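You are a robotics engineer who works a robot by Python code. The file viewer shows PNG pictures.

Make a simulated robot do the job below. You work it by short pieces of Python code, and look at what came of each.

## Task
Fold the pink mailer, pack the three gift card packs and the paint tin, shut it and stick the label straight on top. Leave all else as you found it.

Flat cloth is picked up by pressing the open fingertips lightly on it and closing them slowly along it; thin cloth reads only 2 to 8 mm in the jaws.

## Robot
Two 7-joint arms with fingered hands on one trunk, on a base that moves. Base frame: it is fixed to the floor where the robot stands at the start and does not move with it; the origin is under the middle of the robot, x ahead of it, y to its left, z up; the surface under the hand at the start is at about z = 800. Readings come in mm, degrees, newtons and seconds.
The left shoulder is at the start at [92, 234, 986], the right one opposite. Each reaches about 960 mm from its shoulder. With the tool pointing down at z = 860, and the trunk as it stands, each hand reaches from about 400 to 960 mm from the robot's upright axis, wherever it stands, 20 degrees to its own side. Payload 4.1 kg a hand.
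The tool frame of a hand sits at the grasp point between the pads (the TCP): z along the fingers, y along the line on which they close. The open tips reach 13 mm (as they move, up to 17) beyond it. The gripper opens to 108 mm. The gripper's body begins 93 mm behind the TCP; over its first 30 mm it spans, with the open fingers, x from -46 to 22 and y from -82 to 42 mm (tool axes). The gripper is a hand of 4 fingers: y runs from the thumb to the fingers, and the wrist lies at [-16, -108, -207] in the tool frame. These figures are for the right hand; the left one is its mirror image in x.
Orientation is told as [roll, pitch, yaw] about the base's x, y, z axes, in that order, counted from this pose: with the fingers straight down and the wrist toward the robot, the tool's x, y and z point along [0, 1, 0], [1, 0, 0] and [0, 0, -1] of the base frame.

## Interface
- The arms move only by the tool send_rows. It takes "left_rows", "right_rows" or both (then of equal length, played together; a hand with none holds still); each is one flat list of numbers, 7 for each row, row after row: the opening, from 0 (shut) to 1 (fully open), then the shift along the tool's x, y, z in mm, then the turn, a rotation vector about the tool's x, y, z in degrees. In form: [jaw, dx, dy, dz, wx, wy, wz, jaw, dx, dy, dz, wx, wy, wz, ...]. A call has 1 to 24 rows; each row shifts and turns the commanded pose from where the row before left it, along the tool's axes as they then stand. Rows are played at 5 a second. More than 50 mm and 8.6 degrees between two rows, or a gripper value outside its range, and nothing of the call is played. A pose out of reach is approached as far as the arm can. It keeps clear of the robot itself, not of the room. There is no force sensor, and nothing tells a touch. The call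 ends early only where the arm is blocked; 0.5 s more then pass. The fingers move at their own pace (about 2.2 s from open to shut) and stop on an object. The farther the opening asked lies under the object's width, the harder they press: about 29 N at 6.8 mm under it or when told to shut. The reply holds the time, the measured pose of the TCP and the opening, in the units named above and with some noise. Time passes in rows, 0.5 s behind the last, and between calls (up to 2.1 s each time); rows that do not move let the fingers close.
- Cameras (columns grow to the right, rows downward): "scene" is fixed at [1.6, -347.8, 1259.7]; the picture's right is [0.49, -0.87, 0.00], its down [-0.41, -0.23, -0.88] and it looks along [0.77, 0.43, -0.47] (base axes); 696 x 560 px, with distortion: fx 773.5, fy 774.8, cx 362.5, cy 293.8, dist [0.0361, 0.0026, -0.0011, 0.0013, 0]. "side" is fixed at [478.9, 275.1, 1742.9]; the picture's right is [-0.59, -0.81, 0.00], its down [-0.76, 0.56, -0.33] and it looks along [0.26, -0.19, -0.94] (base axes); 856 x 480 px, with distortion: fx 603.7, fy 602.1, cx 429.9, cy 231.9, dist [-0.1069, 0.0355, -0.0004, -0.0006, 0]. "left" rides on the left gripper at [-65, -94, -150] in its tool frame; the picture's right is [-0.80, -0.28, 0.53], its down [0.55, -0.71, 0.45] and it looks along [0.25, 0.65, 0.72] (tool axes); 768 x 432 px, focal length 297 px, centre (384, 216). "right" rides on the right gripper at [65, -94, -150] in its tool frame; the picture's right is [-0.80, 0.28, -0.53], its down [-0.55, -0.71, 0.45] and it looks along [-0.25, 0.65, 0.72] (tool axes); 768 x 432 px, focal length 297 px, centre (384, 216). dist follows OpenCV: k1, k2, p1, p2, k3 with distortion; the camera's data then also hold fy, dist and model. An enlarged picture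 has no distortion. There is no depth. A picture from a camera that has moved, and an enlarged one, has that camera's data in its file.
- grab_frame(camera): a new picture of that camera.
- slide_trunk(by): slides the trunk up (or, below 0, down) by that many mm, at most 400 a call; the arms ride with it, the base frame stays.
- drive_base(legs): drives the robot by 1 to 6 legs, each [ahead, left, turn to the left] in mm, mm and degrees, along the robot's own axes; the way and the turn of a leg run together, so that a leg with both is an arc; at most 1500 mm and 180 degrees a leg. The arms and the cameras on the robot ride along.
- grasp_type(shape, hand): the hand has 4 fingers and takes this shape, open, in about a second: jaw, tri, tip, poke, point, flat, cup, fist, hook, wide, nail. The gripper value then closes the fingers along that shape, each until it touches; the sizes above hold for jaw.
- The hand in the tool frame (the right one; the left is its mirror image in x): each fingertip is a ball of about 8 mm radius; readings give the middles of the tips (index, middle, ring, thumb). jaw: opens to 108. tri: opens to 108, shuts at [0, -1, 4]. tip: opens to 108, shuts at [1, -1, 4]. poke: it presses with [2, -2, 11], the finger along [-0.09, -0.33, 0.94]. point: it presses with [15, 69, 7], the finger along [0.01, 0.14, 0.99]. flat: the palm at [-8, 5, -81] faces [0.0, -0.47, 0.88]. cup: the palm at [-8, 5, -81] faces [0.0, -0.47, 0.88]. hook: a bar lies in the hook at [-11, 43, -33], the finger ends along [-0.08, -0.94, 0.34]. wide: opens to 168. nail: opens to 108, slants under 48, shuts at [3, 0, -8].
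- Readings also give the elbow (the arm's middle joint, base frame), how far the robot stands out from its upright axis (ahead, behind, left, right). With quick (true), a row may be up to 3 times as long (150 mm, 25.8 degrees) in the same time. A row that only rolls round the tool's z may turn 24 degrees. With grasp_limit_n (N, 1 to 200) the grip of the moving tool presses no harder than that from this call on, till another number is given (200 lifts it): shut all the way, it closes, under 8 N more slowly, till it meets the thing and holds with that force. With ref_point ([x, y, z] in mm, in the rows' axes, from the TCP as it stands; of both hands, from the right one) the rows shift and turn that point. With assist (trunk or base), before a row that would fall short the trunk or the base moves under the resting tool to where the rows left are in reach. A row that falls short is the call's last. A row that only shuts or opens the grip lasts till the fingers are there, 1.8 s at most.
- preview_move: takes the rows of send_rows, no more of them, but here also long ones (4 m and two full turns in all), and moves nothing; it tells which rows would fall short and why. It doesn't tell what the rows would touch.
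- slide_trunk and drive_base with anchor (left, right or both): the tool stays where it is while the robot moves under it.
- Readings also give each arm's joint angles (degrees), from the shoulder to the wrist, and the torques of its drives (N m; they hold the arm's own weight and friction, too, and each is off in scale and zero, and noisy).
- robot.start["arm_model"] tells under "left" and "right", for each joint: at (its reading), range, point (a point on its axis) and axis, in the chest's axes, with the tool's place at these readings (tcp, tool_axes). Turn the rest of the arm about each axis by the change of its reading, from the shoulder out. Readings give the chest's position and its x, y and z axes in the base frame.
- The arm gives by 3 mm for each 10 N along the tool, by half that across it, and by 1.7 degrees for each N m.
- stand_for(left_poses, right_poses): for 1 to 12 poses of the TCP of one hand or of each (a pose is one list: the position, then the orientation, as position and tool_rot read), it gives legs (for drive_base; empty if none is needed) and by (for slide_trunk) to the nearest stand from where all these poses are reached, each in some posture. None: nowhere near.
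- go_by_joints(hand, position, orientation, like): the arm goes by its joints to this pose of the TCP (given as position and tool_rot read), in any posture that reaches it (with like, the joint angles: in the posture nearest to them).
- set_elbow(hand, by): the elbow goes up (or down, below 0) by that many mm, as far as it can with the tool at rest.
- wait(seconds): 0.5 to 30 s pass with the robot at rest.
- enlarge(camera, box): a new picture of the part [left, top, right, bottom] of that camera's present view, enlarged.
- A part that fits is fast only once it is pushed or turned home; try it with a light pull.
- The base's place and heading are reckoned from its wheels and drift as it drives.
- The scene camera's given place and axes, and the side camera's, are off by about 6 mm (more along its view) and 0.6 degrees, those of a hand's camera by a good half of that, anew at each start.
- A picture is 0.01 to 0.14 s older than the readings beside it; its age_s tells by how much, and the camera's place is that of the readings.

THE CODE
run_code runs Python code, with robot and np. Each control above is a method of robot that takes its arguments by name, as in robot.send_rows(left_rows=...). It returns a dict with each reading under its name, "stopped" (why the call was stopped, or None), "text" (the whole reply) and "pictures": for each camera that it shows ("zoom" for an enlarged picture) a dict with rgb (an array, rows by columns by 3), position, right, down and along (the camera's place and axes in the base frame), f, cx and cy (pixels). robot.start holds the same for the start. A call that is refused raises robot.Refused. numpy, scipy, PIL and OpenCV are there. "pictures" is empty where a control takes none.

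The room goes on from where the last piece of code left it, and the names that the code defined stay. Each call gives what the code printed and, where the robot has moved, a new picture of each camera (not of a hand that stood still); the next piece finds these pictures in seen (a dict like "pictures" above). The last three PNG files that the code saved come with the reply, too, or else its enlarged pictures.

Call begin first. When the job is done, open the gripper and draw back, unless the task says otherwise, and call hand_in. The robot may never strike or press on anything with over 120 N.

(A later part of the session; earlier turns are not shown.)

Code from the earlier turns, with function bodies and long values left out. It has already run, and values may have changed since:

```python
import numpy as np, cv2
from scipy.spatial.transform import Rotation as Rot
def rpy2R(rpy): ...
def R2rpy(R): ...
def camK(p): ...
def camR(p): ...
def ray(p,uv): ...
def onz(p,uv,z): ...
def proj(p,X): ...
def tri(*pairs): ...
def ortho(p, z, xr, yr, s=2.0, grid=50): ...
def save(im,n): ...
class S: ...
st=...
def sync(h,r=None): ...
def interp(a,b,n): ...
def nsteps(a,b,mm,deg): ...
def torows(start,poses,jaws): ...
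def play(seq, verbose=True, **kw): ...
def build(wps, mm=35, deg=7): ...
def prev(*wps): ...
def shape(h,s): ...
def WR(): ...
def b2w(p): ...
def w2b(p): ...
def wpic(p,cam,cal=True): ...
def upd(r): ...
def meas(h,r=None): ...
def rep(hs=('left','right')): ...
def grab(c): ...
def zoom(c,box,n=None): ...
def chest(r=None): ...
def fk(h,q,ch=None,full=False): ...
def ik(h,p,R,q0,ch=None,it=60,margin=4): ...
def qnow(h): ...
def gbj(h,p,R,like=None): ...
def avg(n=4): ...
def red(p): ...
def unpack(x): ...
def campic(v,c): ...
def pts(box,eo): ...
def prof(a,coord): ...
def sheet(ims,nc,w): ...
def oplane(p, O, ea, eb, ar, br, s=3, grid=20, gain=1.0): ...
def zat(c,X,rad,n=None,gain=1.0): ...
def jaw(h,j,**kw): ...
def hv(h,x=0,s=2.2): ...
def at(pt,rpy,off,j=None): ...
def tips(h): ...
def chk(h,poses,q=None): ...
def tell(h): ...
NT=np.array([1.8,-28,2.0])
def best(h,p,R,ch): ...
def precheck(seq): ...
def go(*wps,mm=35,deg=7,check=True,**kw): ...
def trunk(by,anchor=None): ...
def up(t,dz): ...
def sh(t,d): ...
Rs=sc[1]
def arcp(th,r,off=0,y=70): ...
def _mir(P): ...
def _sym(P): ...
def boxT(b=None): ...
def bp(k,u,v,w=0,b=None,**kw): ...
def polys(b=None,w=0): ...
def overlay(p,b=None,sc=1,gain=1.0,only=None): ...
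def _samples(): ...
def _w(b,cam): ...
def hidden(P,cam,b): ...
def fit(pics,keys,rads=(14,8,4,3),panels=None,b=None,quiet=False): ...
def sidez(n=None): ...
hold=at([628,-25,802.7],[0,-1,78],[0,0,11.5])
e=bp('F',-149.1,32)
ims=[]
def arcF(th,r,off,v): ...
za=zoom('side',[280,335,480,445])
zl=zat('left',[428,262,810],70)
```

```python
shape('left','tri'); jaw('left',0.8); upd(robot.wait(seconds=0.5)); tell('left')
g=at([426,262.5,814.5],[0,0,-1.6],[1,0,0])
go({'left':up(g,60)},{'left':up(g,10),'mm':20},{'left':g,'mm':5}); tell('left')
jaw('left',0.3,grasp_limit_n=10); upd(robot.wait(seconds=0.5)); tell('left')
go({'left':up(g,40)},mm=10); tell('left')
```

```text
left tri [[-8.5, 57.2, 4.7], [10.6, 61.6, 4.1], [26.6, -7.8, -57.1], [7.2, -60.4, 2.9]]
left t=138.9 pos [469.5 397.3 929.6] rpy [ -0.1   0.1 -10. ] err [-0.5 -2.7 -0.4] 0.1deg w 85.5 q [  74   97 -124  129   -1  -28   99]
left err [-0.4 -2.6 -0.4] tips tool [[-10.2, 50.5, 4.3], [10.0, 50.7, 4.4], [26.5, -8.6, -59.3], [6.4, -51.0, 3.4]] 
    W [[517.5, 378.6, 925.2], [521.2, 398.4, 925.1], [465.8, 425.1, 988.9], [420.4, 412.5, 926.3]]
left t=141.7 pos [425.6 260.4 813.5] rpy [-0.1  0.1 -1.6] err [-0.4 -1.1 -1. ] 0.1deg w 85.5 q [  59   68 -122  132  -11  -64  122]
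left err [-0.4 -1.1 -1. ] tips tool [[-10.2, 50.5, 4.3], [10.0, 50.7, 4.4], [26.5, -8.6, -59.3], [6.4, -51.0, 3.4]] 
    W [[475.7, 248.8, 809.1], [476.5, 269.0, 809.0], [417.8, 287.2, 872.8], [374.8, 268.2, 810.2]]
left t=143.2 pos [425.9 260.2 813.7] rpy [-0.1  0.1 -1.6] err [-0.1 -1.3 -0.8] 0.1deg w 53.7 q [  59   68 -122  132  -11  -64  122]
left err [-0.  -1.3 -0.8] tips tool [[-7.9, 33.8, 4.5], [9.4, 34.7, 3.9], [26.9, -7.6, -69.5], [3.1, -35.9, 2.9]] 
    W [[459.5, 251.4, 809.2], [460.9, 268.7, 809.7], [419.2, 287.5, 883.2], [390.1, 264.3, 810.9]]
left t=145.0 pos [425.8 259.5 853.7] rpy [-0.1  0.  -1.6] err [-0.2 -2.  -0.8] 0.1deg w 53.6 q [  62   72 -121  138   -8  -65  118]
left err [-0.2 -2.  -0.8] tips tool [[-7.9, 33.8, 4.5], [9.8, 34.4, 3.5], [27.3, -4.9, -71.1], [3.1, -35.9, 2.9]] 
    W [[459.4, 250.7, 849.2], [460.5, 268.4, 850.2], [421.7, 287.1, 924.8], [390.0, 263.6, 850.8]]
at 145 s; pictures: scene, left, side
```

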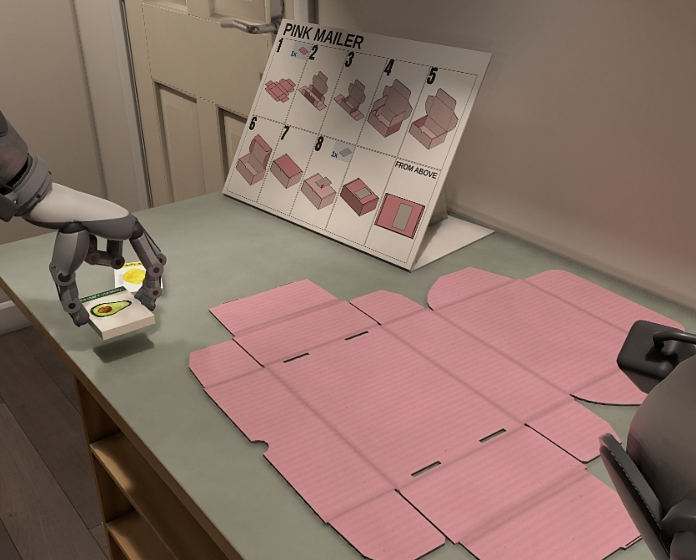

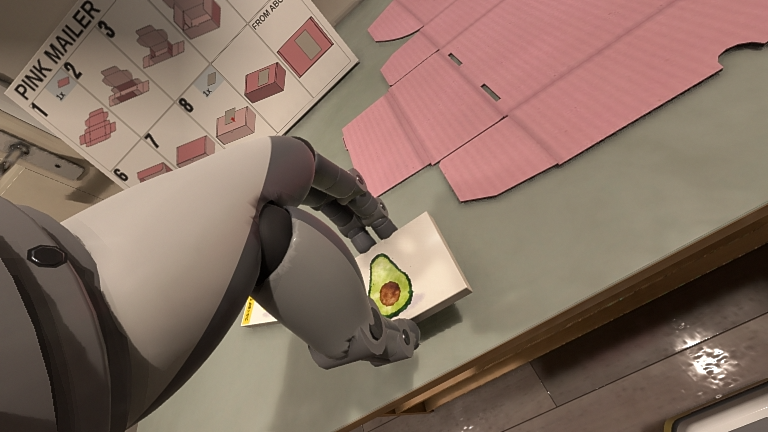

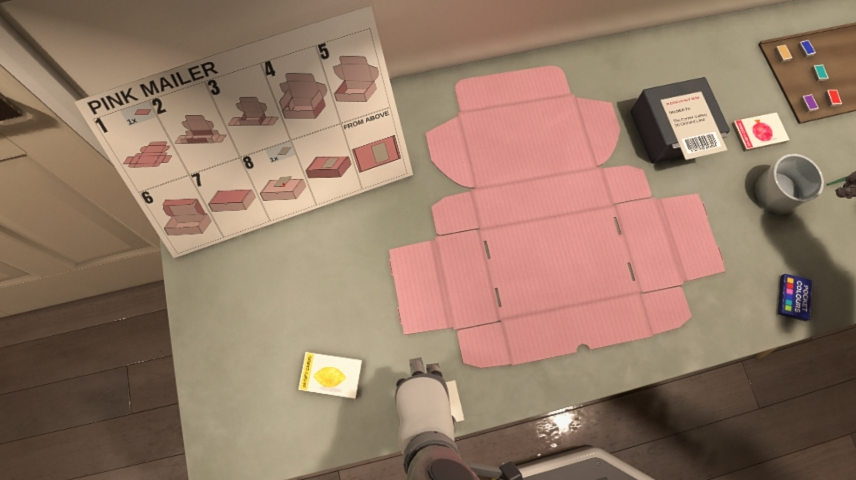

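```python
g2=at([600,520,814.8],[0,0,0],[1,0,0])
go({'left':up(g2,50)},{'left':up(g2,6),'mm':15},{'left':g2,'mm':3})
jaw('left',0.8); go({'left':up(g2,90)},mm=20)
shape('left','point');shape('right','point')
PT={'left':np.array([-15.5,69.5,1.3]),'right':np.array([15.5,69.5,1.3])}
def mir(h,rpy): return rpy if h=='left' else [-rpy[0],rpy[1],-rpy[2]]
SG={'left':1,'right':-1}
def two(f): return {h:f(h) for h in ('left','right')}
b0=dict(st.box)
def dragp(h,b,dz): return at(bp('floor',20,105*SG[h],0,b=b)*[1,1,0]+[0,0,802.7+7.5+dz],mir(h,[0,-5,-35]),PT[h])
go(two(lambda h:dragp(h,b0,70)),two(lambda h:dragp(h,b0,6)))
go(two(lambda h:dragp(h,b0,-3)),mm=3); tell('left');tell('right')
b1={**b0,'x':555,'y':8,'yaw':-1.5}
go(two(lambda h:dragp(h,b1,-3)),mm=10)
st.box=dict(b1); fit([sidez()],['x','y','yaw'],rads=(25,14,8,4))
```

```text
left t=148.3 pos [599.7 519.1 814.3] rpy [0.2 0.  0. ] err [-0.3  0.1 -0.5] 0.2deg w 52.4 q [  58   80 -109   88    0  -11  110]
left t=149.9 pos [599.8 518.9 814.6] rpy [0.2 0.  0. ] err [-0.2 -0.1 -0.2] 0.2deg w 88.0 q [  58   80 -109   88    0  -11  110]
left t=151.4 pos [598.4 518.4 903.7] rpy [ 0.2 -0.1  0.1] err [-1.6 -0.6 -1.1] 0.2deg w 88.1 q [  79   87 -127   99   12  -12  102]
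left point [[-14.7, 67.1, -0.9], [11.1, -7.8, -55.2], [26.7, -12.4, -61.3], [-12.7, 36.9, -31.3]]
right point [[14.4, 71.2, -0.9], [-11.4, -7.6, -58.1], [-26.6, -10.2, -63.8], [12.3, 44.5, -25.3]]
left t=158.2 pos [577.8 157.6 811.5] rpy [ -0.1  -5.1 -34.9] err [ 1.5 -0.4  0.1] 0.2deg w 103.7 q [  67   56 -114  105   -9  -28  103]
right t=158.2 pos [ 567.  -158.2  809.7] rpy [ 0.1 -5.  34.9] err [ 2.6 -1.5 -1.7] 0.1deg w 0.1 q [ 28  50 -60 113  22 -46  40]
left t=159.3 pos [576.8 157.4 802.8] rpy [ -0.1  -5.1 -35. ] err [ 0.5 -0.6  0.4] 0.1deg w 0.0 q [  65   55 -113  104  -10  -27  103]
right t=159.3 pos [ 566.3 -157.8  803.8] rpy [ 0.1 -5.2 35. ] err [ 1.9 -1.2  1.4] 0.2deg w 0.1 q [ 27  49 -60 112  21 -45  40]
left err [ 0.5 -0.6  0.4] tips tool [[-15.2, 68.5, -0.5], [11.0, -8.6, -60.8], [27.0, -9.7, -68.0], [-11.1, 34.3, -28.4]] 
    W [[623.9, 105.8, 809.4], [571.7, 174.5, 862.6], [579.5, 188.6, 869.6], [596.4, 130.2, 834.2]]
right err [ 1.9 -1.2  1.4] tips tool [[15.2, 68.8, -0.5], [-10.2, -6.6, -60.9], [-26.4, -10.1, -68.2], [11.2, 35.0, -28.9]] 
    W [[613.7, -106.1, 810.6], [562.3, -173.2, 863.8], [568.2, -188.9, 870.8], [586.3, -130.2, 835.8]]
left t=160.8 pos [530.8 162.7 803. ] rpy [ -0.1  -5.3 -34.8] err [ 0.9 -2.2  0.6] 0.4deg w 103.6 q [  62   59 -112  111  -13  -33  102]
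right t=160.8 pos [ 528.9 -150.5  803.5] rpy [ 0.1 -5.2 34.9] err [ 4.6 -0.6  1.1] 0.2deg w 103.7 q [ 22  50 -59 118  16 -48  42]
fit {'x': 592.3, 'y': 2.8, 'yaw': -3.3} n 236 med 0.61 {}
at 161 s; pictures: scene, right, left, side, 244_zoom.png
```

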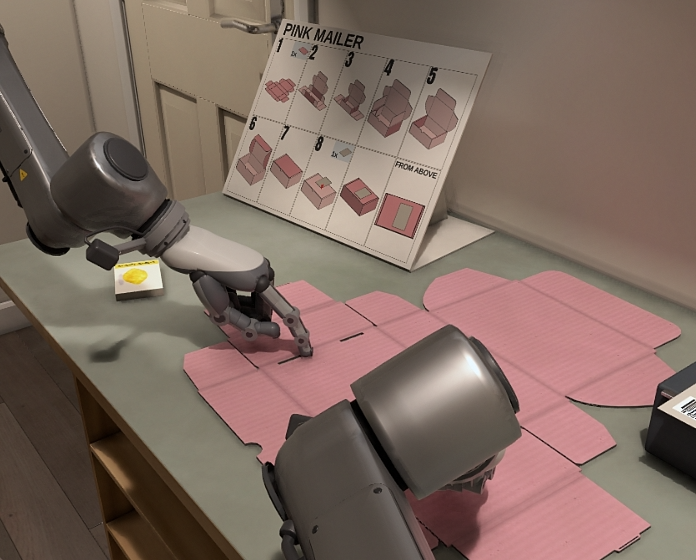

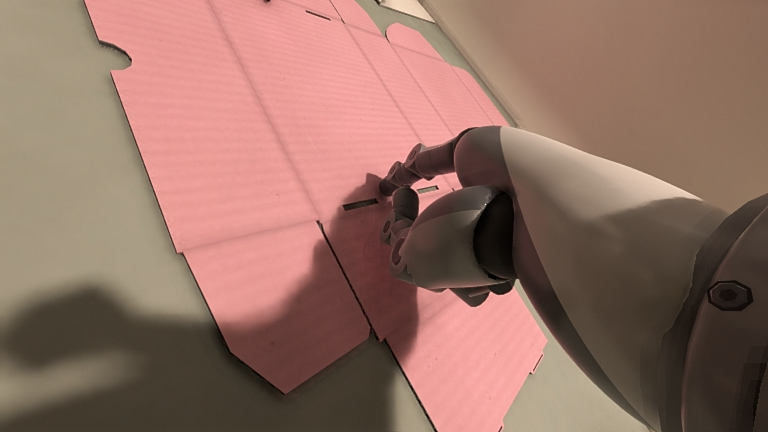

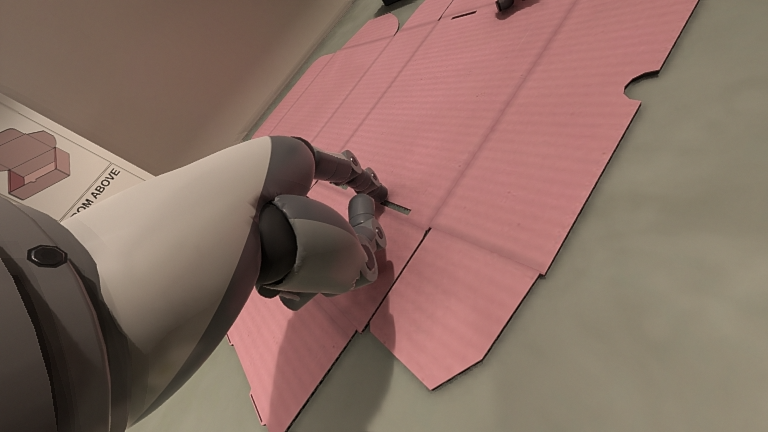

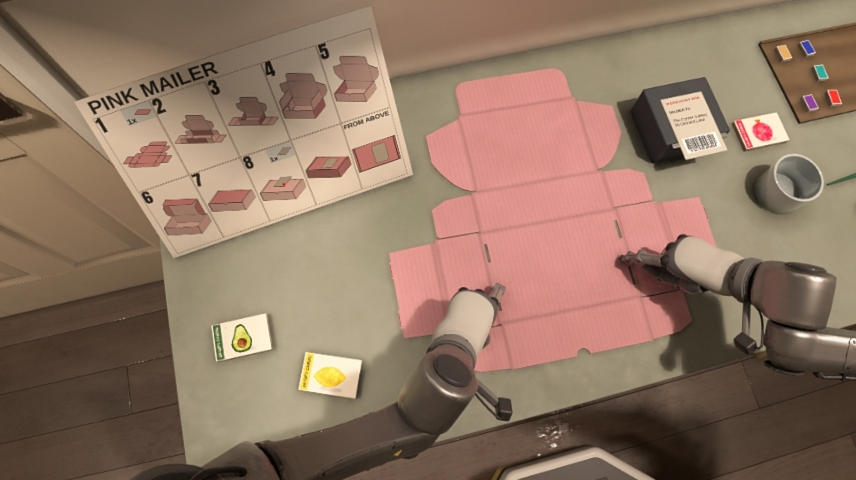

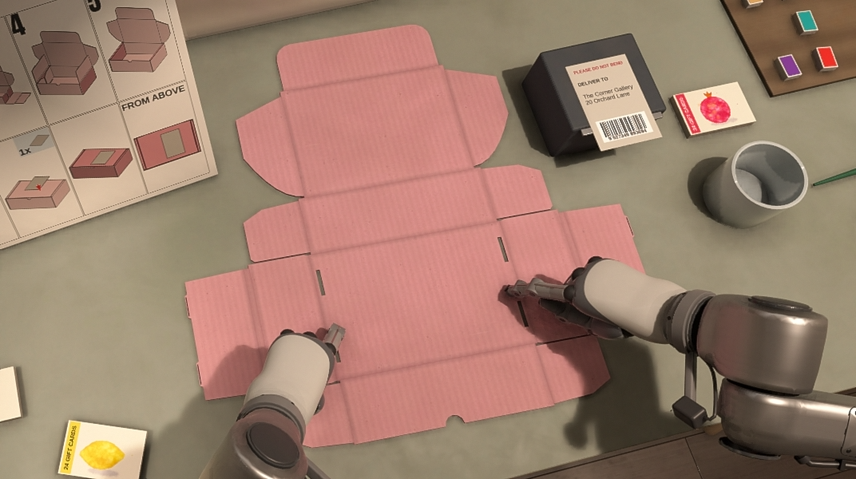

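```python
PT={'left':np.array([-15.2,68.6,-0.5]),'right':np.array([15.2,68.6,-0.5])}
def dragp(h,b,dz): return at(bp('floor',50,85*SG[h],0,b=b)*[1,1,0]+[0,0,802.7+7.5+dz],mir(h,[0,-12,-35]),PT[h])
b0=dict(st.box)
go(two(lambda h:up(st.cmd[h],15)),two(lambda h:dragp(h,b0,10)))
go(two(lambda h:dragp(h,b0,-4.5)),mm=4); tell('left');tell('right')
b1={**b0,'x':560,'y':6,'yaw':-2}
go(two(lambda h:dragp(h,b1,-4.5)),mm=6)
st.box=dict(b1); fit([sidez()],['x','y','yaw'],rads=(25,14,8,4))
```

```text
left t=162.1 pos [600.1 133.6 804.2] rpy [  0.2 -11.8 -35. ] err [-0.8 -2.2 -1.2] 0.3deg w 103.6 q [  60   54 -106  100  -18  -27  106]
right t=162.1 pos [ 594.  -136.9  804.6] rpy [  0.  -11.8  35. ] err [ 2.7 -1.2 -0.8] 0.2deg w 103.7 q [ 26  46 -58 108  16 -40  40]
left t=163.4 pos [601.2 135.1 792.3] rpy [  0.1 -12.4 -35. ] err [ 0.3 -0.7  1.4] 0.4deg w 0.1 q [  57   53 -104   98  -20  -26  106]
right t=163.4 pos [ 593.1 -136.9  793. ] rpy [ -0.1 -12.6  35.1] err [ 1.8 -1.1  2.1] 0.6deg w 103.7 q [ 24  44 -58 106  15 -37  40]
left err [ 0.3 -0.7  1.4] tips tool [[-15.0, 68.8, -1.3], [11.0, -8.6, -60.8], [27.0, -9.7, -68.0], [-11.1, 34.3, -28.4]] 
    W [[647.4, 84.4, 808.3], [589.9, 156.3, 849.9], [596.9, 170.9, 856.7], [617.3, 110.2, 827.4]]
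right err [ 1.8 -1.1  2.1] tips tool [[14.2, 67.8, -0.4], [-10.2, -6.6, -60.9], [-26.4, -10.1, -68.2], [11.2, 35.0, -28.9]] 
    W [[639.0, -87.2, 808.2], [582.7, -156.5, 851.0], [587.9, -172.6, 857.4], [609.4, -111.6, 828.8]]
left t=165.1 pos [568.6 139.3 793. ] rpy [  0.  -12.8 -34.7] err [ 1.9 -0.8  2.1] 0.9deg w 0.1 q [  54   55 -103  103  -22  -30  105]
right t=165.1 pos [ 564.4 -131.7  792.9] rpy [ -0.1 -12.6  35. ] err [ 3.6 -0.1  2. ] 0.6deg w 103.7 q [ 21  45 -57 110  11 -40  41]
fit {'x': 585.8, 'y': 3.9, 'yaw': -2.9} n 236 med 0.64 {}
at 165 s; pictures: scene, right, left, side, 252_zoom.png
```

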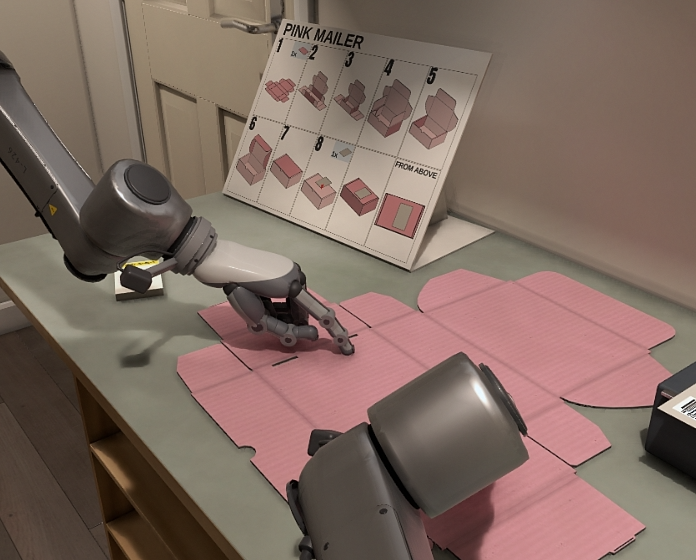

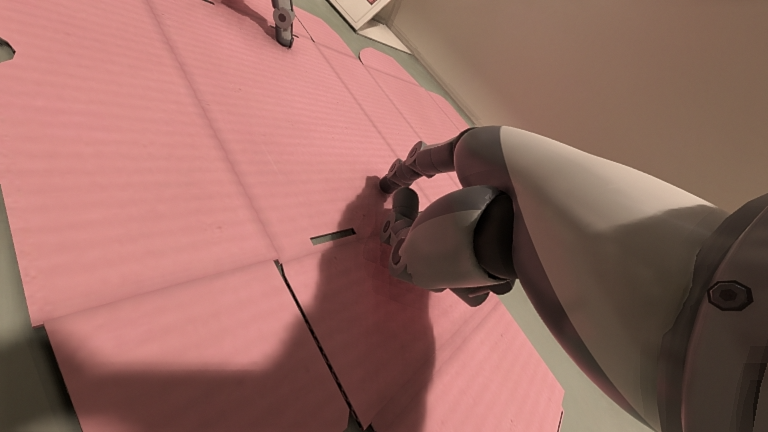

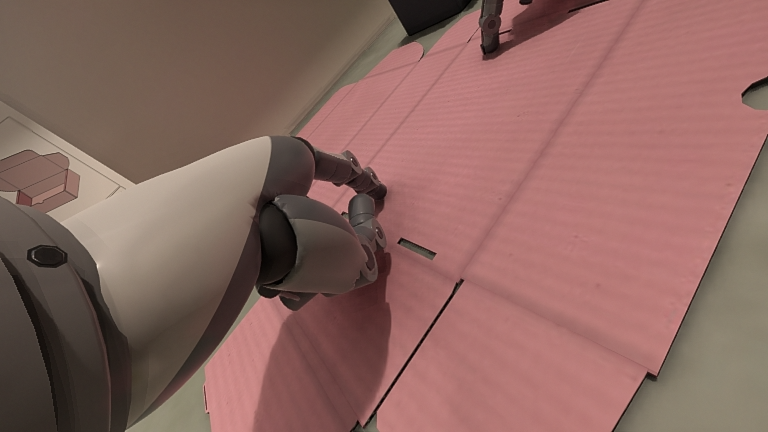

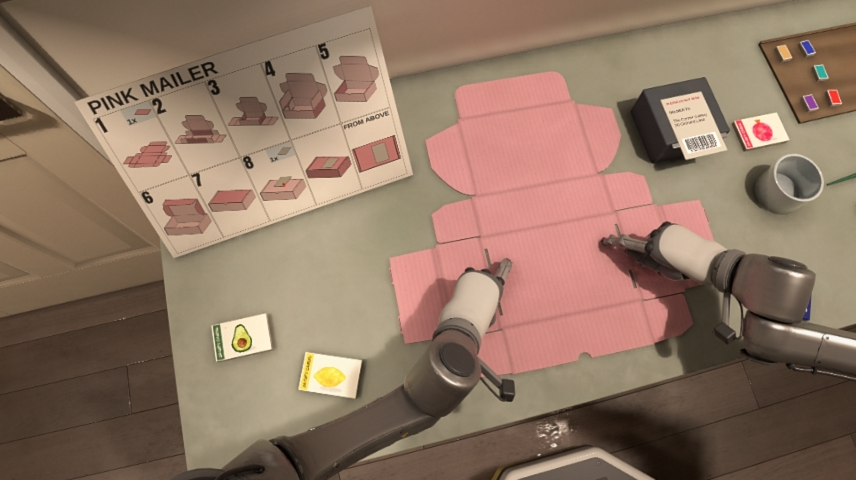

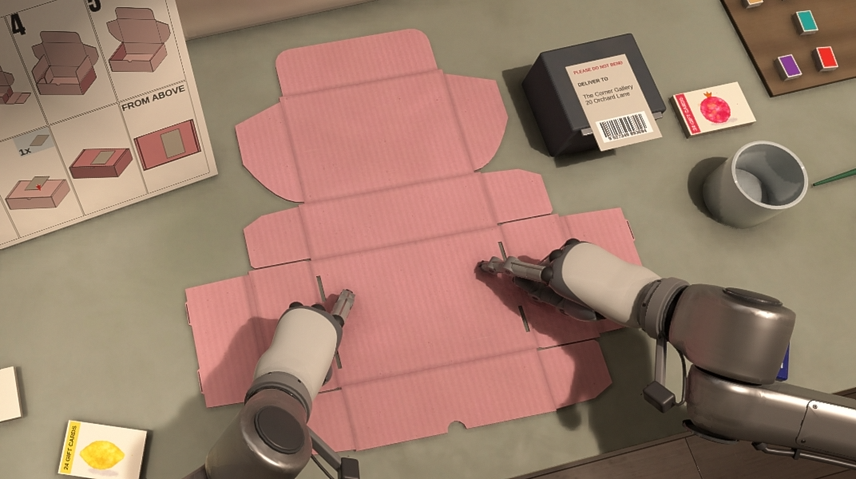

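```python
go(two(lambda h:up(st.cmd[h],50)))
for h in SG: shape(h,'nail')
go(two(lambda h:(None,None,0.44))); upd(robot.wait(seconds=1)); tell('left');tell('right')
NI={'left':np.array([-1,29.8,2.5]),'right':np.array([1,29.8,2.5])}
def pullp(h,b,du,dz): return at(bp('floor',72.5+du,228*SG[h],0,b=b)*[1,1,0]+[0,0,800+dz],mir(h,[0,8,-10]),NI[h])
b0=dict(st.box)
go(two(lambda h:pullp(h,b0,9,45)),two(lambda h:pullp(h,b0,9,6)))
go(two(lambda h:pullp(h,b0,9,-0.5)),mm=3); tell('left');tell('right')
b1={**b0,'x':550,'y':b0['y'],'yaw':-1.5}
go(two(lambda h:pullp(h,b1,0,-0.3)),mm=8)
st.box=dict(b1); fit([sidez()],['x','y','yaw'],rads=(25,14,8,4))
```

```text
left t=166.0 pos [566.7 139.5 840.5] rpy [  0.  -12.  -34.9] err [-0.1 -0.6 -0.4] 0.1deg w 103.8 q [  62   58 -107  111  -16  -33  103]
right t=166.0 pos [ 562.6 -133.   839.4] rpy [  0.  -12.1  35.1] err [ 1.7 -1.4 -1.5] 0.1deg w 0.0 q [ 24  48 -56 117  15 -46  42]
left nail [[0.3, 60.7, 3.0], [10.0, -4.6, -50.8], [27.5, -7.8, -60.4], [6.8, -57.9, 3.4]]
right nail [[1.4, 60.7, 3.1], [-9.2, -4.9, -51.6], [-26.5, -8.5, -59.7], [-7.0, -55.4, 3.3]]
left t=170.1 pos [567.1 139.6 840. ] rpy [  0.  -11.9 -34.9] err [ 0.3 -0.5 -0.9] 0.1deg w 48.1 q [  62   58 -107  111  -16  -33  103]
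right t=170.1 pos [ 562.4 -132.7  839.2] rpy [  0.  -12.   35.2] err [ 1.6 -1.2 -1.7] 0.2deg w 47.5 q [ 24  48 -56 118  15 -46  42]
left err [ 0.3 -0.5 -0.9] tips tool [[-0.4, 30.9, -7.8], [9.7, -3.3, -51.4], [27.1, -7.6, -59.7], [2.1, -31.5, -9.2]] 
    W [[590.3, 122.9, 854.0], [561.3, 155.5, 889.6], [566.4, 173.1, 896.8], [541.5, 160.1, 842.5]]
right err [ 1.6 -1.2 -1.7] tips tool [[-0.1, 30.3, -8.5], [-8.9, -3.9, -51.2], [-26.5, -8.5, -59.7], [-0.9, -31.7, -9.2]] 
    W [[585.3, -116.8, 853.8], [555.8, -148.4, 888.5], [560.8, -166.4, 895.8], [536.1, -152.5, 841.6]]
left t=172.9 pos [650.8 233.3 811.6] rpy [ 0.3  7.9 -9.7] err [ 0.7 -0.2 -1. ] 0.4deg w 48.6 q [  79   52 -123   98   29  -31  100]
right t=172.9 pos [ 627.8 -235.5  811.7] rpy [-0.2  8.1  9.9] err [ 0.8 -1.5 -0.9] 0.2deg w 47.6 q [ 34  48 -55 103  33 -64  51]
left t=173.9 pos [649.8 232.9 805. ] rpy [ 0.3  7.8 -9.7] err [-0.4 -0.6 -1.1] 0.4deg w 48.6 q [  78   51 -122   97   28  -31  100]
right t=173.9 pos [ 628.2 -234.8  804.2] rpy [-0.2  8.  10. ] err [ 1.1 -0.8 -1.9] 0.2deg w 47.6 q [ 34  48 -56 102  32 -63  51]
left err [-0.4 -0.6 -1.1] tips tool [[-0.4, 30.9, -7.8], [9.7, -3.3, -51.4], [27.1, -7.6, -59.7], [2.1, -31.5, -9.2]] 
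    W [[680.9, 227.1, 808.5], [655.0, 241.5, 856.4], [654.9, 259.2, 865.3], [620.6, 239.9, 818.4]]
right err [ 1.1 -0.8 -1.9] tips tool [[-0.1, 30.3, -8.5], [-8.9, -3.9, -51.2], [-26.5, -8.5, -59.7], [-0.9, -31.7, -9.2]] 
    W [[658.9, -229.5, 808.4], [632.9, -242.9, 855.5], [632.7, -260.8, 864.6], [598.7, -240.9, 817.7]]
left t=175.7 pos [600.1 235.5 805.2] rpy [-0.1  7.9 -9.8] err [ 0.2 -0.4 -1.1] 0.3deg w 48.6 q [  76   56 -122  106   21  -36  105]
right t=175.7 pos [ 588.9 -234.   805.9] rpy [-0.2  8.   9.9] err [ 0.9 -2.  -0.4] 0.2deg w 47.8 q [ 30  50 -56 109  29 -65  54]
fit {'x': 549.6, 'y': 3.2, 'yaw': -1.3} n 192 med 0.62 {}
at 176 s; pictures: scene, right, left, side, 267_zoom.png
```

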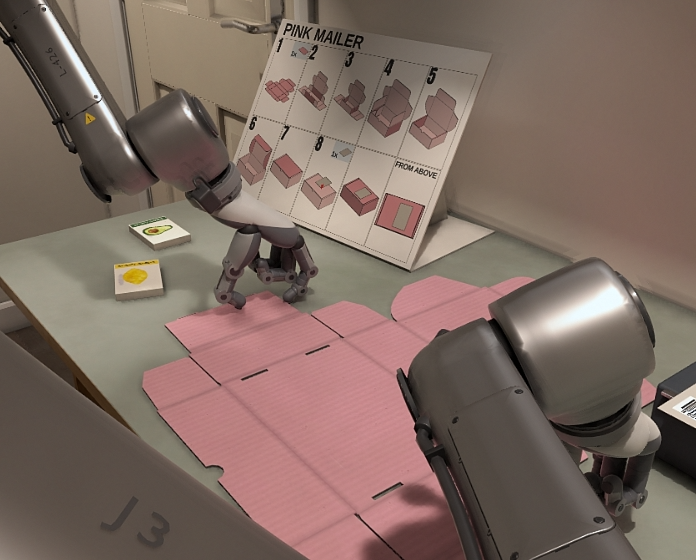

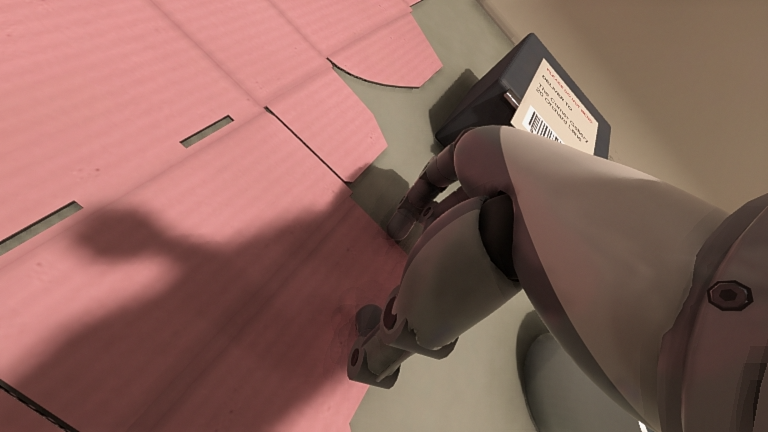

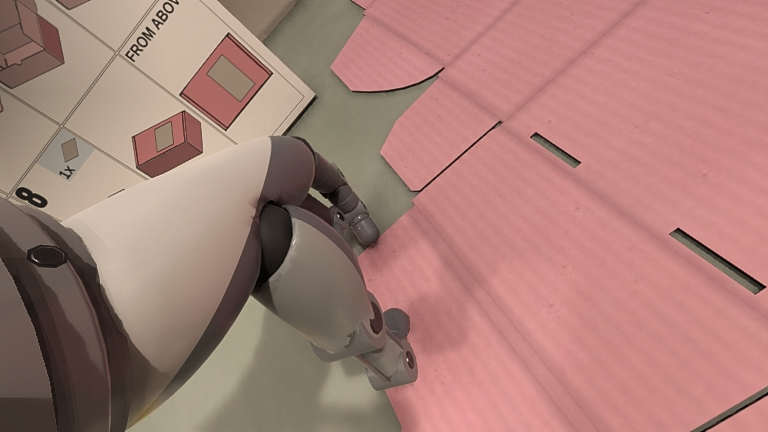

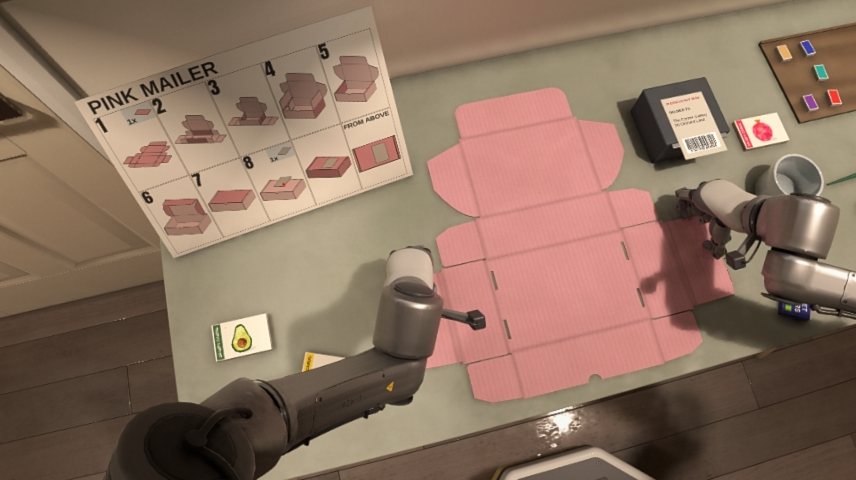

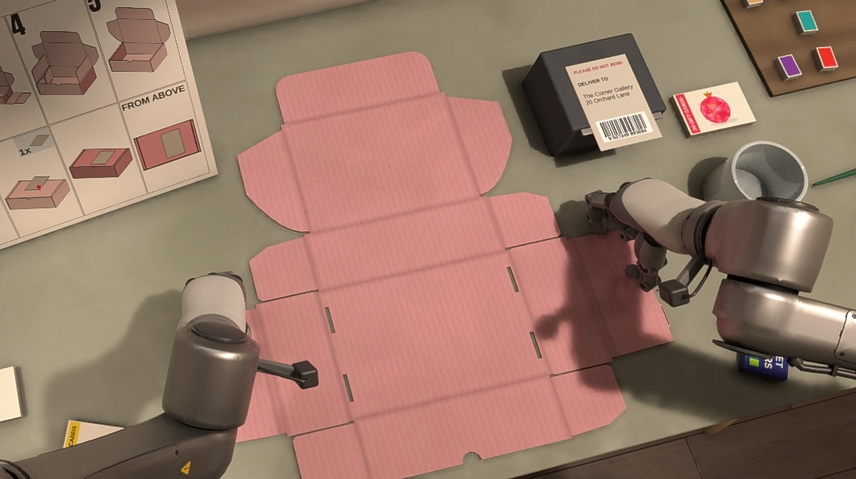

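```python
b1={**b0,'x':499.5,'y':3.2,'yaw':0}
go(two(lambda h:pullp(h,b1,0,-0.3)),mm=8)
go(two(lambda h:pullp(h,b1,8,3)),two(lambda h:pullp(h,b1,8,70)),mm=15)
st.box=dict(b1); fit([sidez()],['x','y','yaw'],rads=(14,8,4))
shape('right','jaw')
def holdp(h,u,v,yaw,dz): return at(bp('floor',u,v)*[1,1,0]+[0,0,802.7+dz],[0,0,0] if yaw is None else rpy2R([0,-1,yaw+st.box['yaw']]),[0,0,11.5])
Rl=rpy2R([0,-22,-30]); TB=np.array([2,-31.6,-9])   # left thumb ball centre
e=bp('F',-149.1,60); print(e)
pre=at([e[0]-25,e[1],788],Rl,TB)
chk('left',[up(pre,80),pre,at(bp('F',-140,60,-9,F=90),[0,-10,-30],TB)])
go({'right':holdp('right',25,-125,70,40),'left':up(pre,90)})
go({'right':holdp('right',25,-125,70,4),'left':up(pre,40)},{'right':holdp('right',25,-125,70,-5),'mm':4})
go({'left':pre},mm=12); tell('left')
```

```text
left t=177.7 pos [543.4 235.3 806.2] rpy [-0.1  7.9 -9.8] err [-0.1 -1.9 -0.1] 0.3deg w 47.9 q [  74   60 -122  115   14  -42  108]
right t=177.7 pos [ 544.8 -233.1  804.4] rpy [-0.2  7.9 10. ] err [ 1.3 -2.3 -1.9] 0.2deg w 47.8 q [ 26  52 -55 117  25 -68  57]
left t=179.4 pos [550.6 236.3 876.5] rpy [-0.1  8.1 -9.7] err [-0.8 -1.  -0.1] 0.3deg w 47.8 q [  84   65 -124  123   23  -43  104]
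right t=179.4 pos [ 554.  -230.4  875.9] rpy [-0.2  8.  10. ] err [ 2.6  0.4 -0.7] 0.2deg w 48.1 q [ 31  56 -52 124  33 -75  58]
fit {'x': 499.0, 'y': 1.3, 'yaw': 0.4} n 171 med 0.42 {}
right jaw [[7.3, 58.7, 4.4], [-10.3, 53.7, 5.0], [-28.6, 50.4, 2.0], [-7.4, -60.3, 2.2]]
[349.4  60.2 801.4]
left [351.7  42.1 871.5] [  0. -22. -30.] q [  55   40 -125  137  -36  -88  109] e 0.0 0.0 elbow [ 371.3  426.1 1096.8] wrist [ 205.8  145.1 1022.9]
left [351.7  42.1 791.5] [  0. -22. -30.] q [  51   38 -127  123  -40  -82  116] e 0.0 0.0 elbow [ 353.6  419.1 1063.8] wrist [205.8 145.1 942.9]
left [440.3  42.6 861.5] [  0. -10. -30.] q [  69   44 -119  131  -11  -69  110] e 0.0 0.0 elbow [ 408.6  425.  1181.4] wrist [ 325.   127.9 1046.6]
left t=182.8 pos [351.6  40.4 880. ] rpy [  0.3 -22.2 -29.7] err [-0.1 -1.7 -1.5] 0.5deg w 47.8 q [  55   40 -125  138  -36  -90  109]
right t=182.8 pos [ 527.2 -124.   854. ] rpy [-0.2 -1.2 70.6] err [ 2.4 -0.3 -0.2] 0.3deg w 104.3 q [ 42  56 -65 120  60 -45  -1]
left t=184.2 pos [352.6  40.6 827.8] rpy [  0.3 -22.1 -29.7] err [ 0.9 -1.5 -3.7] 0.5deg w 47.8 q [  52   38 -127  129  -39  -86  113]
right t=184.2 pos [ 526.3 -123.8  813.1] rpy [-0.5 -1.6 70.6] err [ 1.5 -0.1  3.9] 0.8deg w 104.0 q [ 38  53 -67 114  58 -41  -4]
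left t=185.4 pos [351.5  39.3 792.1] rpy [  0.2 -22.5 -29.6] err [-0.2 -2.8  0.6] 0.7deg w 48.3 q [  47   38 -124  122  -41  -81  114]
left err [-0.2 -2.8  0.6] tips tool [[-0.2, 31.6, -8.0], [9.7, -3.3, -51.4], [27.1, -7.6, -59.7], [2.1, -31.5, -9.2]] 
    W [[374.1, 26.2, 811.6], [336.4, 58.8, 838.4], [338.8, 77.5, 844.4], [324.2, 57.2, 788.6]]
at 186 s; pictures: scene, right, left, side, 273_zoom.png
```

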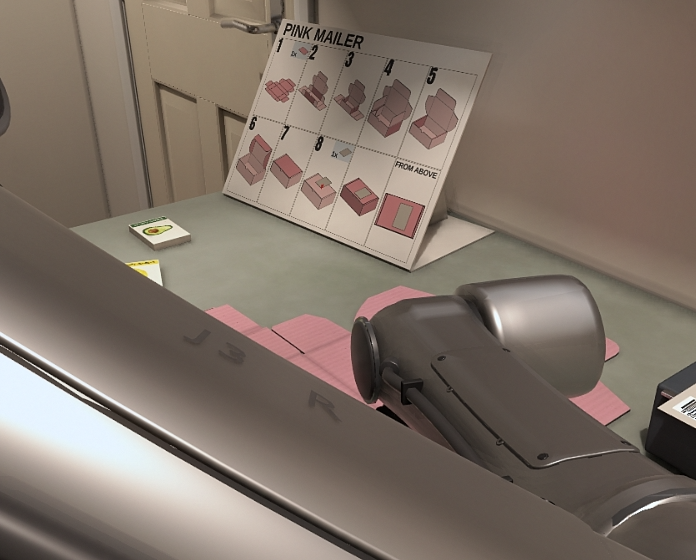

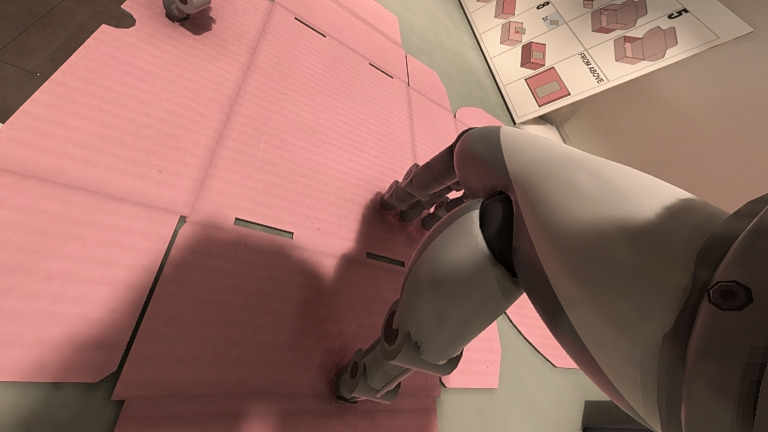

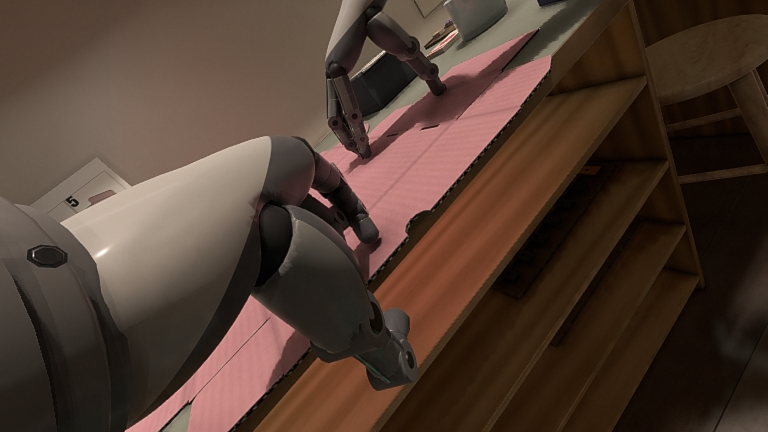

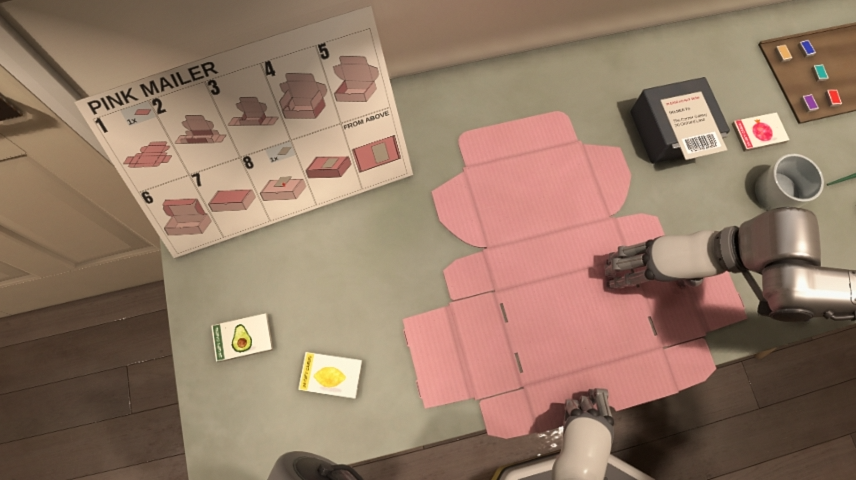

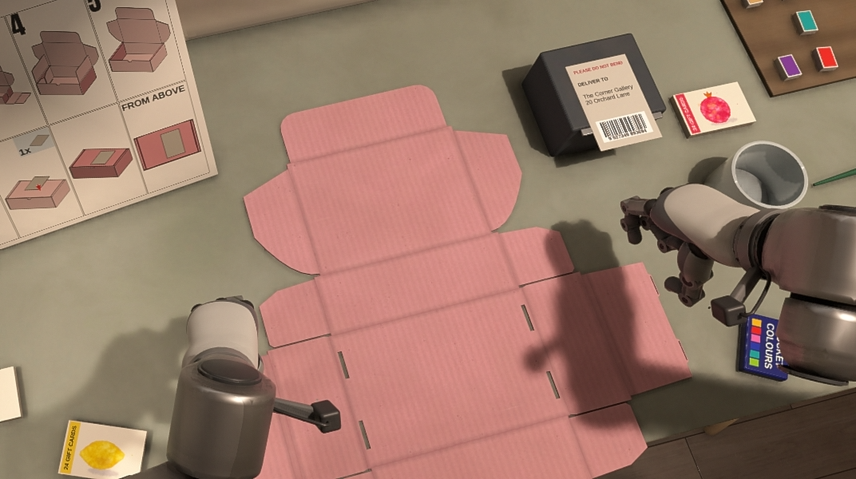

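```python
def fpose(th,r=64,v=60,off=10):
    pitch=np.interp(th,[0,60,130],[-22,-14,0])
    return at(bp('F',-76.5-r,v,-off,F=th),[0,pitch,-30],TB)
def sidez(n=None): return zoom('side',[380,75,760,455],n)
go({'left':up(pre,2)},{'left':fpose(-0.5)},mm=8,verbose=False)
go(*[{'left':fpose(t)} for t in range(4,36,4)]); tell('left')
st.box['F']=32; fit([sidez(),grab('right'),grab('left')],['x','y','yaw','F','pitch','z'])
save(overlay(st.pics['right']),'a.png'); save(overlay(st.pics['left']),'b.png')
go(*[{'left':fpose(t)} for t in range(28,-1,-4)]); 
st.box['F']=8; fit([sidez(),grab('right'),grab('left')],['x','y','yaw','F'],rads=(25,14,8,4))
```

```text
left t=191.5 pos [390.3  40.6 826.5] rpy [  0.3 -18.1 -29.9] err [ 0.4 -1.6 -1.4] 0.5deg w 47.5 q [  54   41 -121  128  -30  -77  111]
left err [ 0.4 -1.6 -1.4] tips tool [[0.9, 31.0, -8.4], [9.7, -3.3, -51.4], [27.1, -7.6, -59.7], [2.2, -32.8, -9.2]] 
    W [[414.0, 27.9, 844.1], [378.4, 58.3, 874.4], [381.3, 76.7, 881.0], [361.9, 59.4, 825.1]]
fit {'x': 502.0, 'y': 3.7, 'yaw': -0.6, 'F': 19.0, 'pitch': 0.8, 'z': 805.8} n 374 med 0.87 {'F': 11}
left t=196.0 pos [388.4  45.5 799.8] rpy [  0.1 -22.  -29.8] err [-0.9 -1.5 -1.4] 0.3deg w 46.8 q [  51   41 -122  122  -38  -76  115]
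fit {'x': 502.2, 'y': 3.6, 'yaw': -0.6, 'F': -2.3} n 393 med 0.59 {'F': 6}
at 196 s; pictures: scene, left, side, a.png, b.png
```

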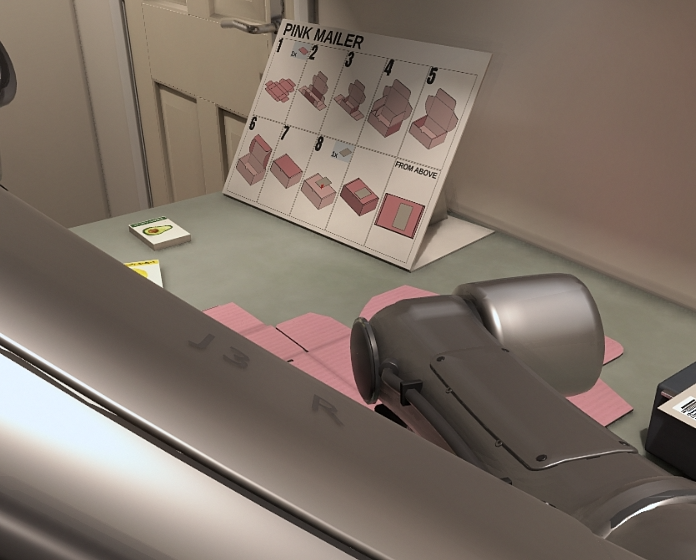

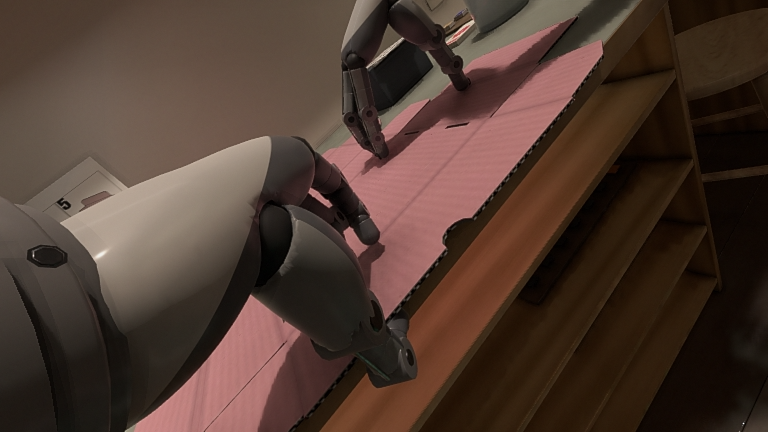

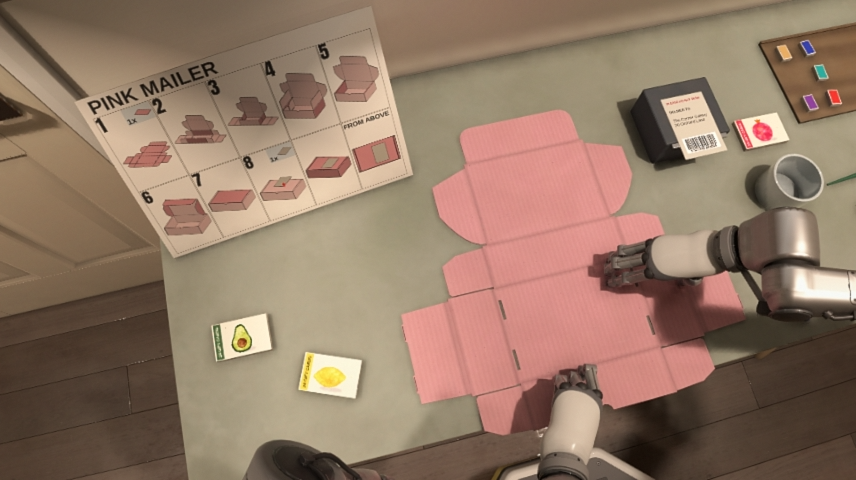

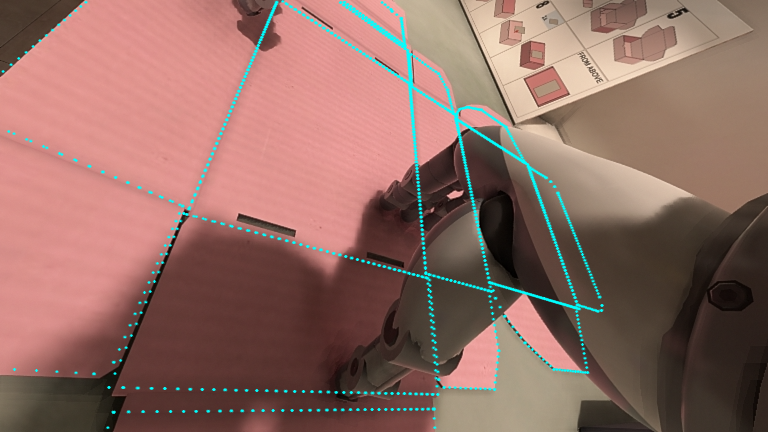

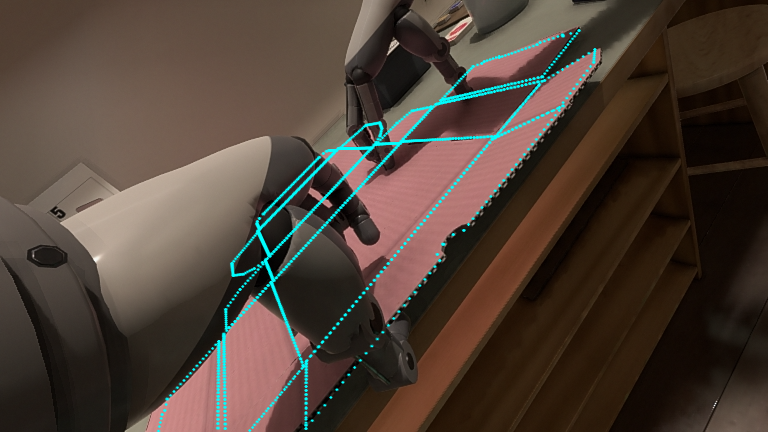

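```python
st.box.update(F=0,pitch=0,z=801.4)
def holdp(h,u,v,yaw,dz,lean=0):
    R=Rot.from_euler('y',lean,degrees=True).as_matrix()@rpy2R([0,-1,yaw+st.box['yaw']])
    return at(bp('floor',u,v)*[1,1,0]+[0,0,802.7+dz],R,[-9*(1 if h=='right' else -1),0,11.5])
go({'right':up(st.cmd['right'],30)},verbose=False)
go({'right':holdp('right',42,5,88,25,10)},{'right':holdp('right',42,5,88,4,10)},{'right':holdp('right',42,5,88,-7,10),'mm':4}); tell('right')
go({'left':fpose(0,v=35)},mm=10)
go(*[{'left':fpose(t,v=35)} for t in range(4,61,4)]); tell('left')
st.box['F']=55; fit([sidez(),grab('right'),grab('left')],['x','y','yaw','F','pitch','roll','z'])
save(overlay(st.pics['right']),'a.png'); save(overlay(st.pics['left']),'b.png')
```

```text
right t=201.3 pos [538.3   8.8 814.3] rpy [ 9.5 -1.8 87.5] err [0.9 0.5 5.7] 1.4deg w 102.3 q [ 53  35 -71  96  86 -50 -25]
right err [0.9 0.5 5.7] tips tool [[7.5, 60.8, 4.1], [-7.7, 60.0, 2.8], [-27.3, 62.3, -0.2], [-8.2, -62.6, 2.7]] 
    W [[532.9, 70.0, 813.4], [548.0, 68.6, 812.2], [567.9, 70.0, 812.0], [543.2, -53.9, 808.3]]
left t=203.2 pos [390.4  20.2 795.3] rpy [  0.1 -21.8 -29.8] err [ 1.1 -1.7  0.4] 0.3deg w 47.1 q [  51   37 -121  120  -36  -77  114]
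left t=206.9 pos [413.7  20.4 849.1] rpy [  0.1 -14.1 -29.7] err [ 0.9 -1.1 -1.6] 0.4deg w 47.4 q [  60   40 -116  130  -18  -76  108]
left err [ 0.9 -1.1 -1.6] tips tool [[0.9, 31.0, -8.4], [9.7, -3.3, -51.4], [27.1, -7.6, -59.7], [1.3, -32.0, -9.7]] 
    W [[438.4, 7.3, 864.8], [404.8, 36.5, 898.2], [408.0, 54.7, 905.2], [385.3, 38.1, 850.7]]
fit {'x': 503.9, 'y': 6.0, 'yaw': -1.2, 'F': 46.7, 'pitch': 1.4, 'roll': -0.1, 'z': 809.3} n 489 med 0.59 {'F': 66}
at 207 s; pictures: scene, right, left, side, a.png, b.png
```

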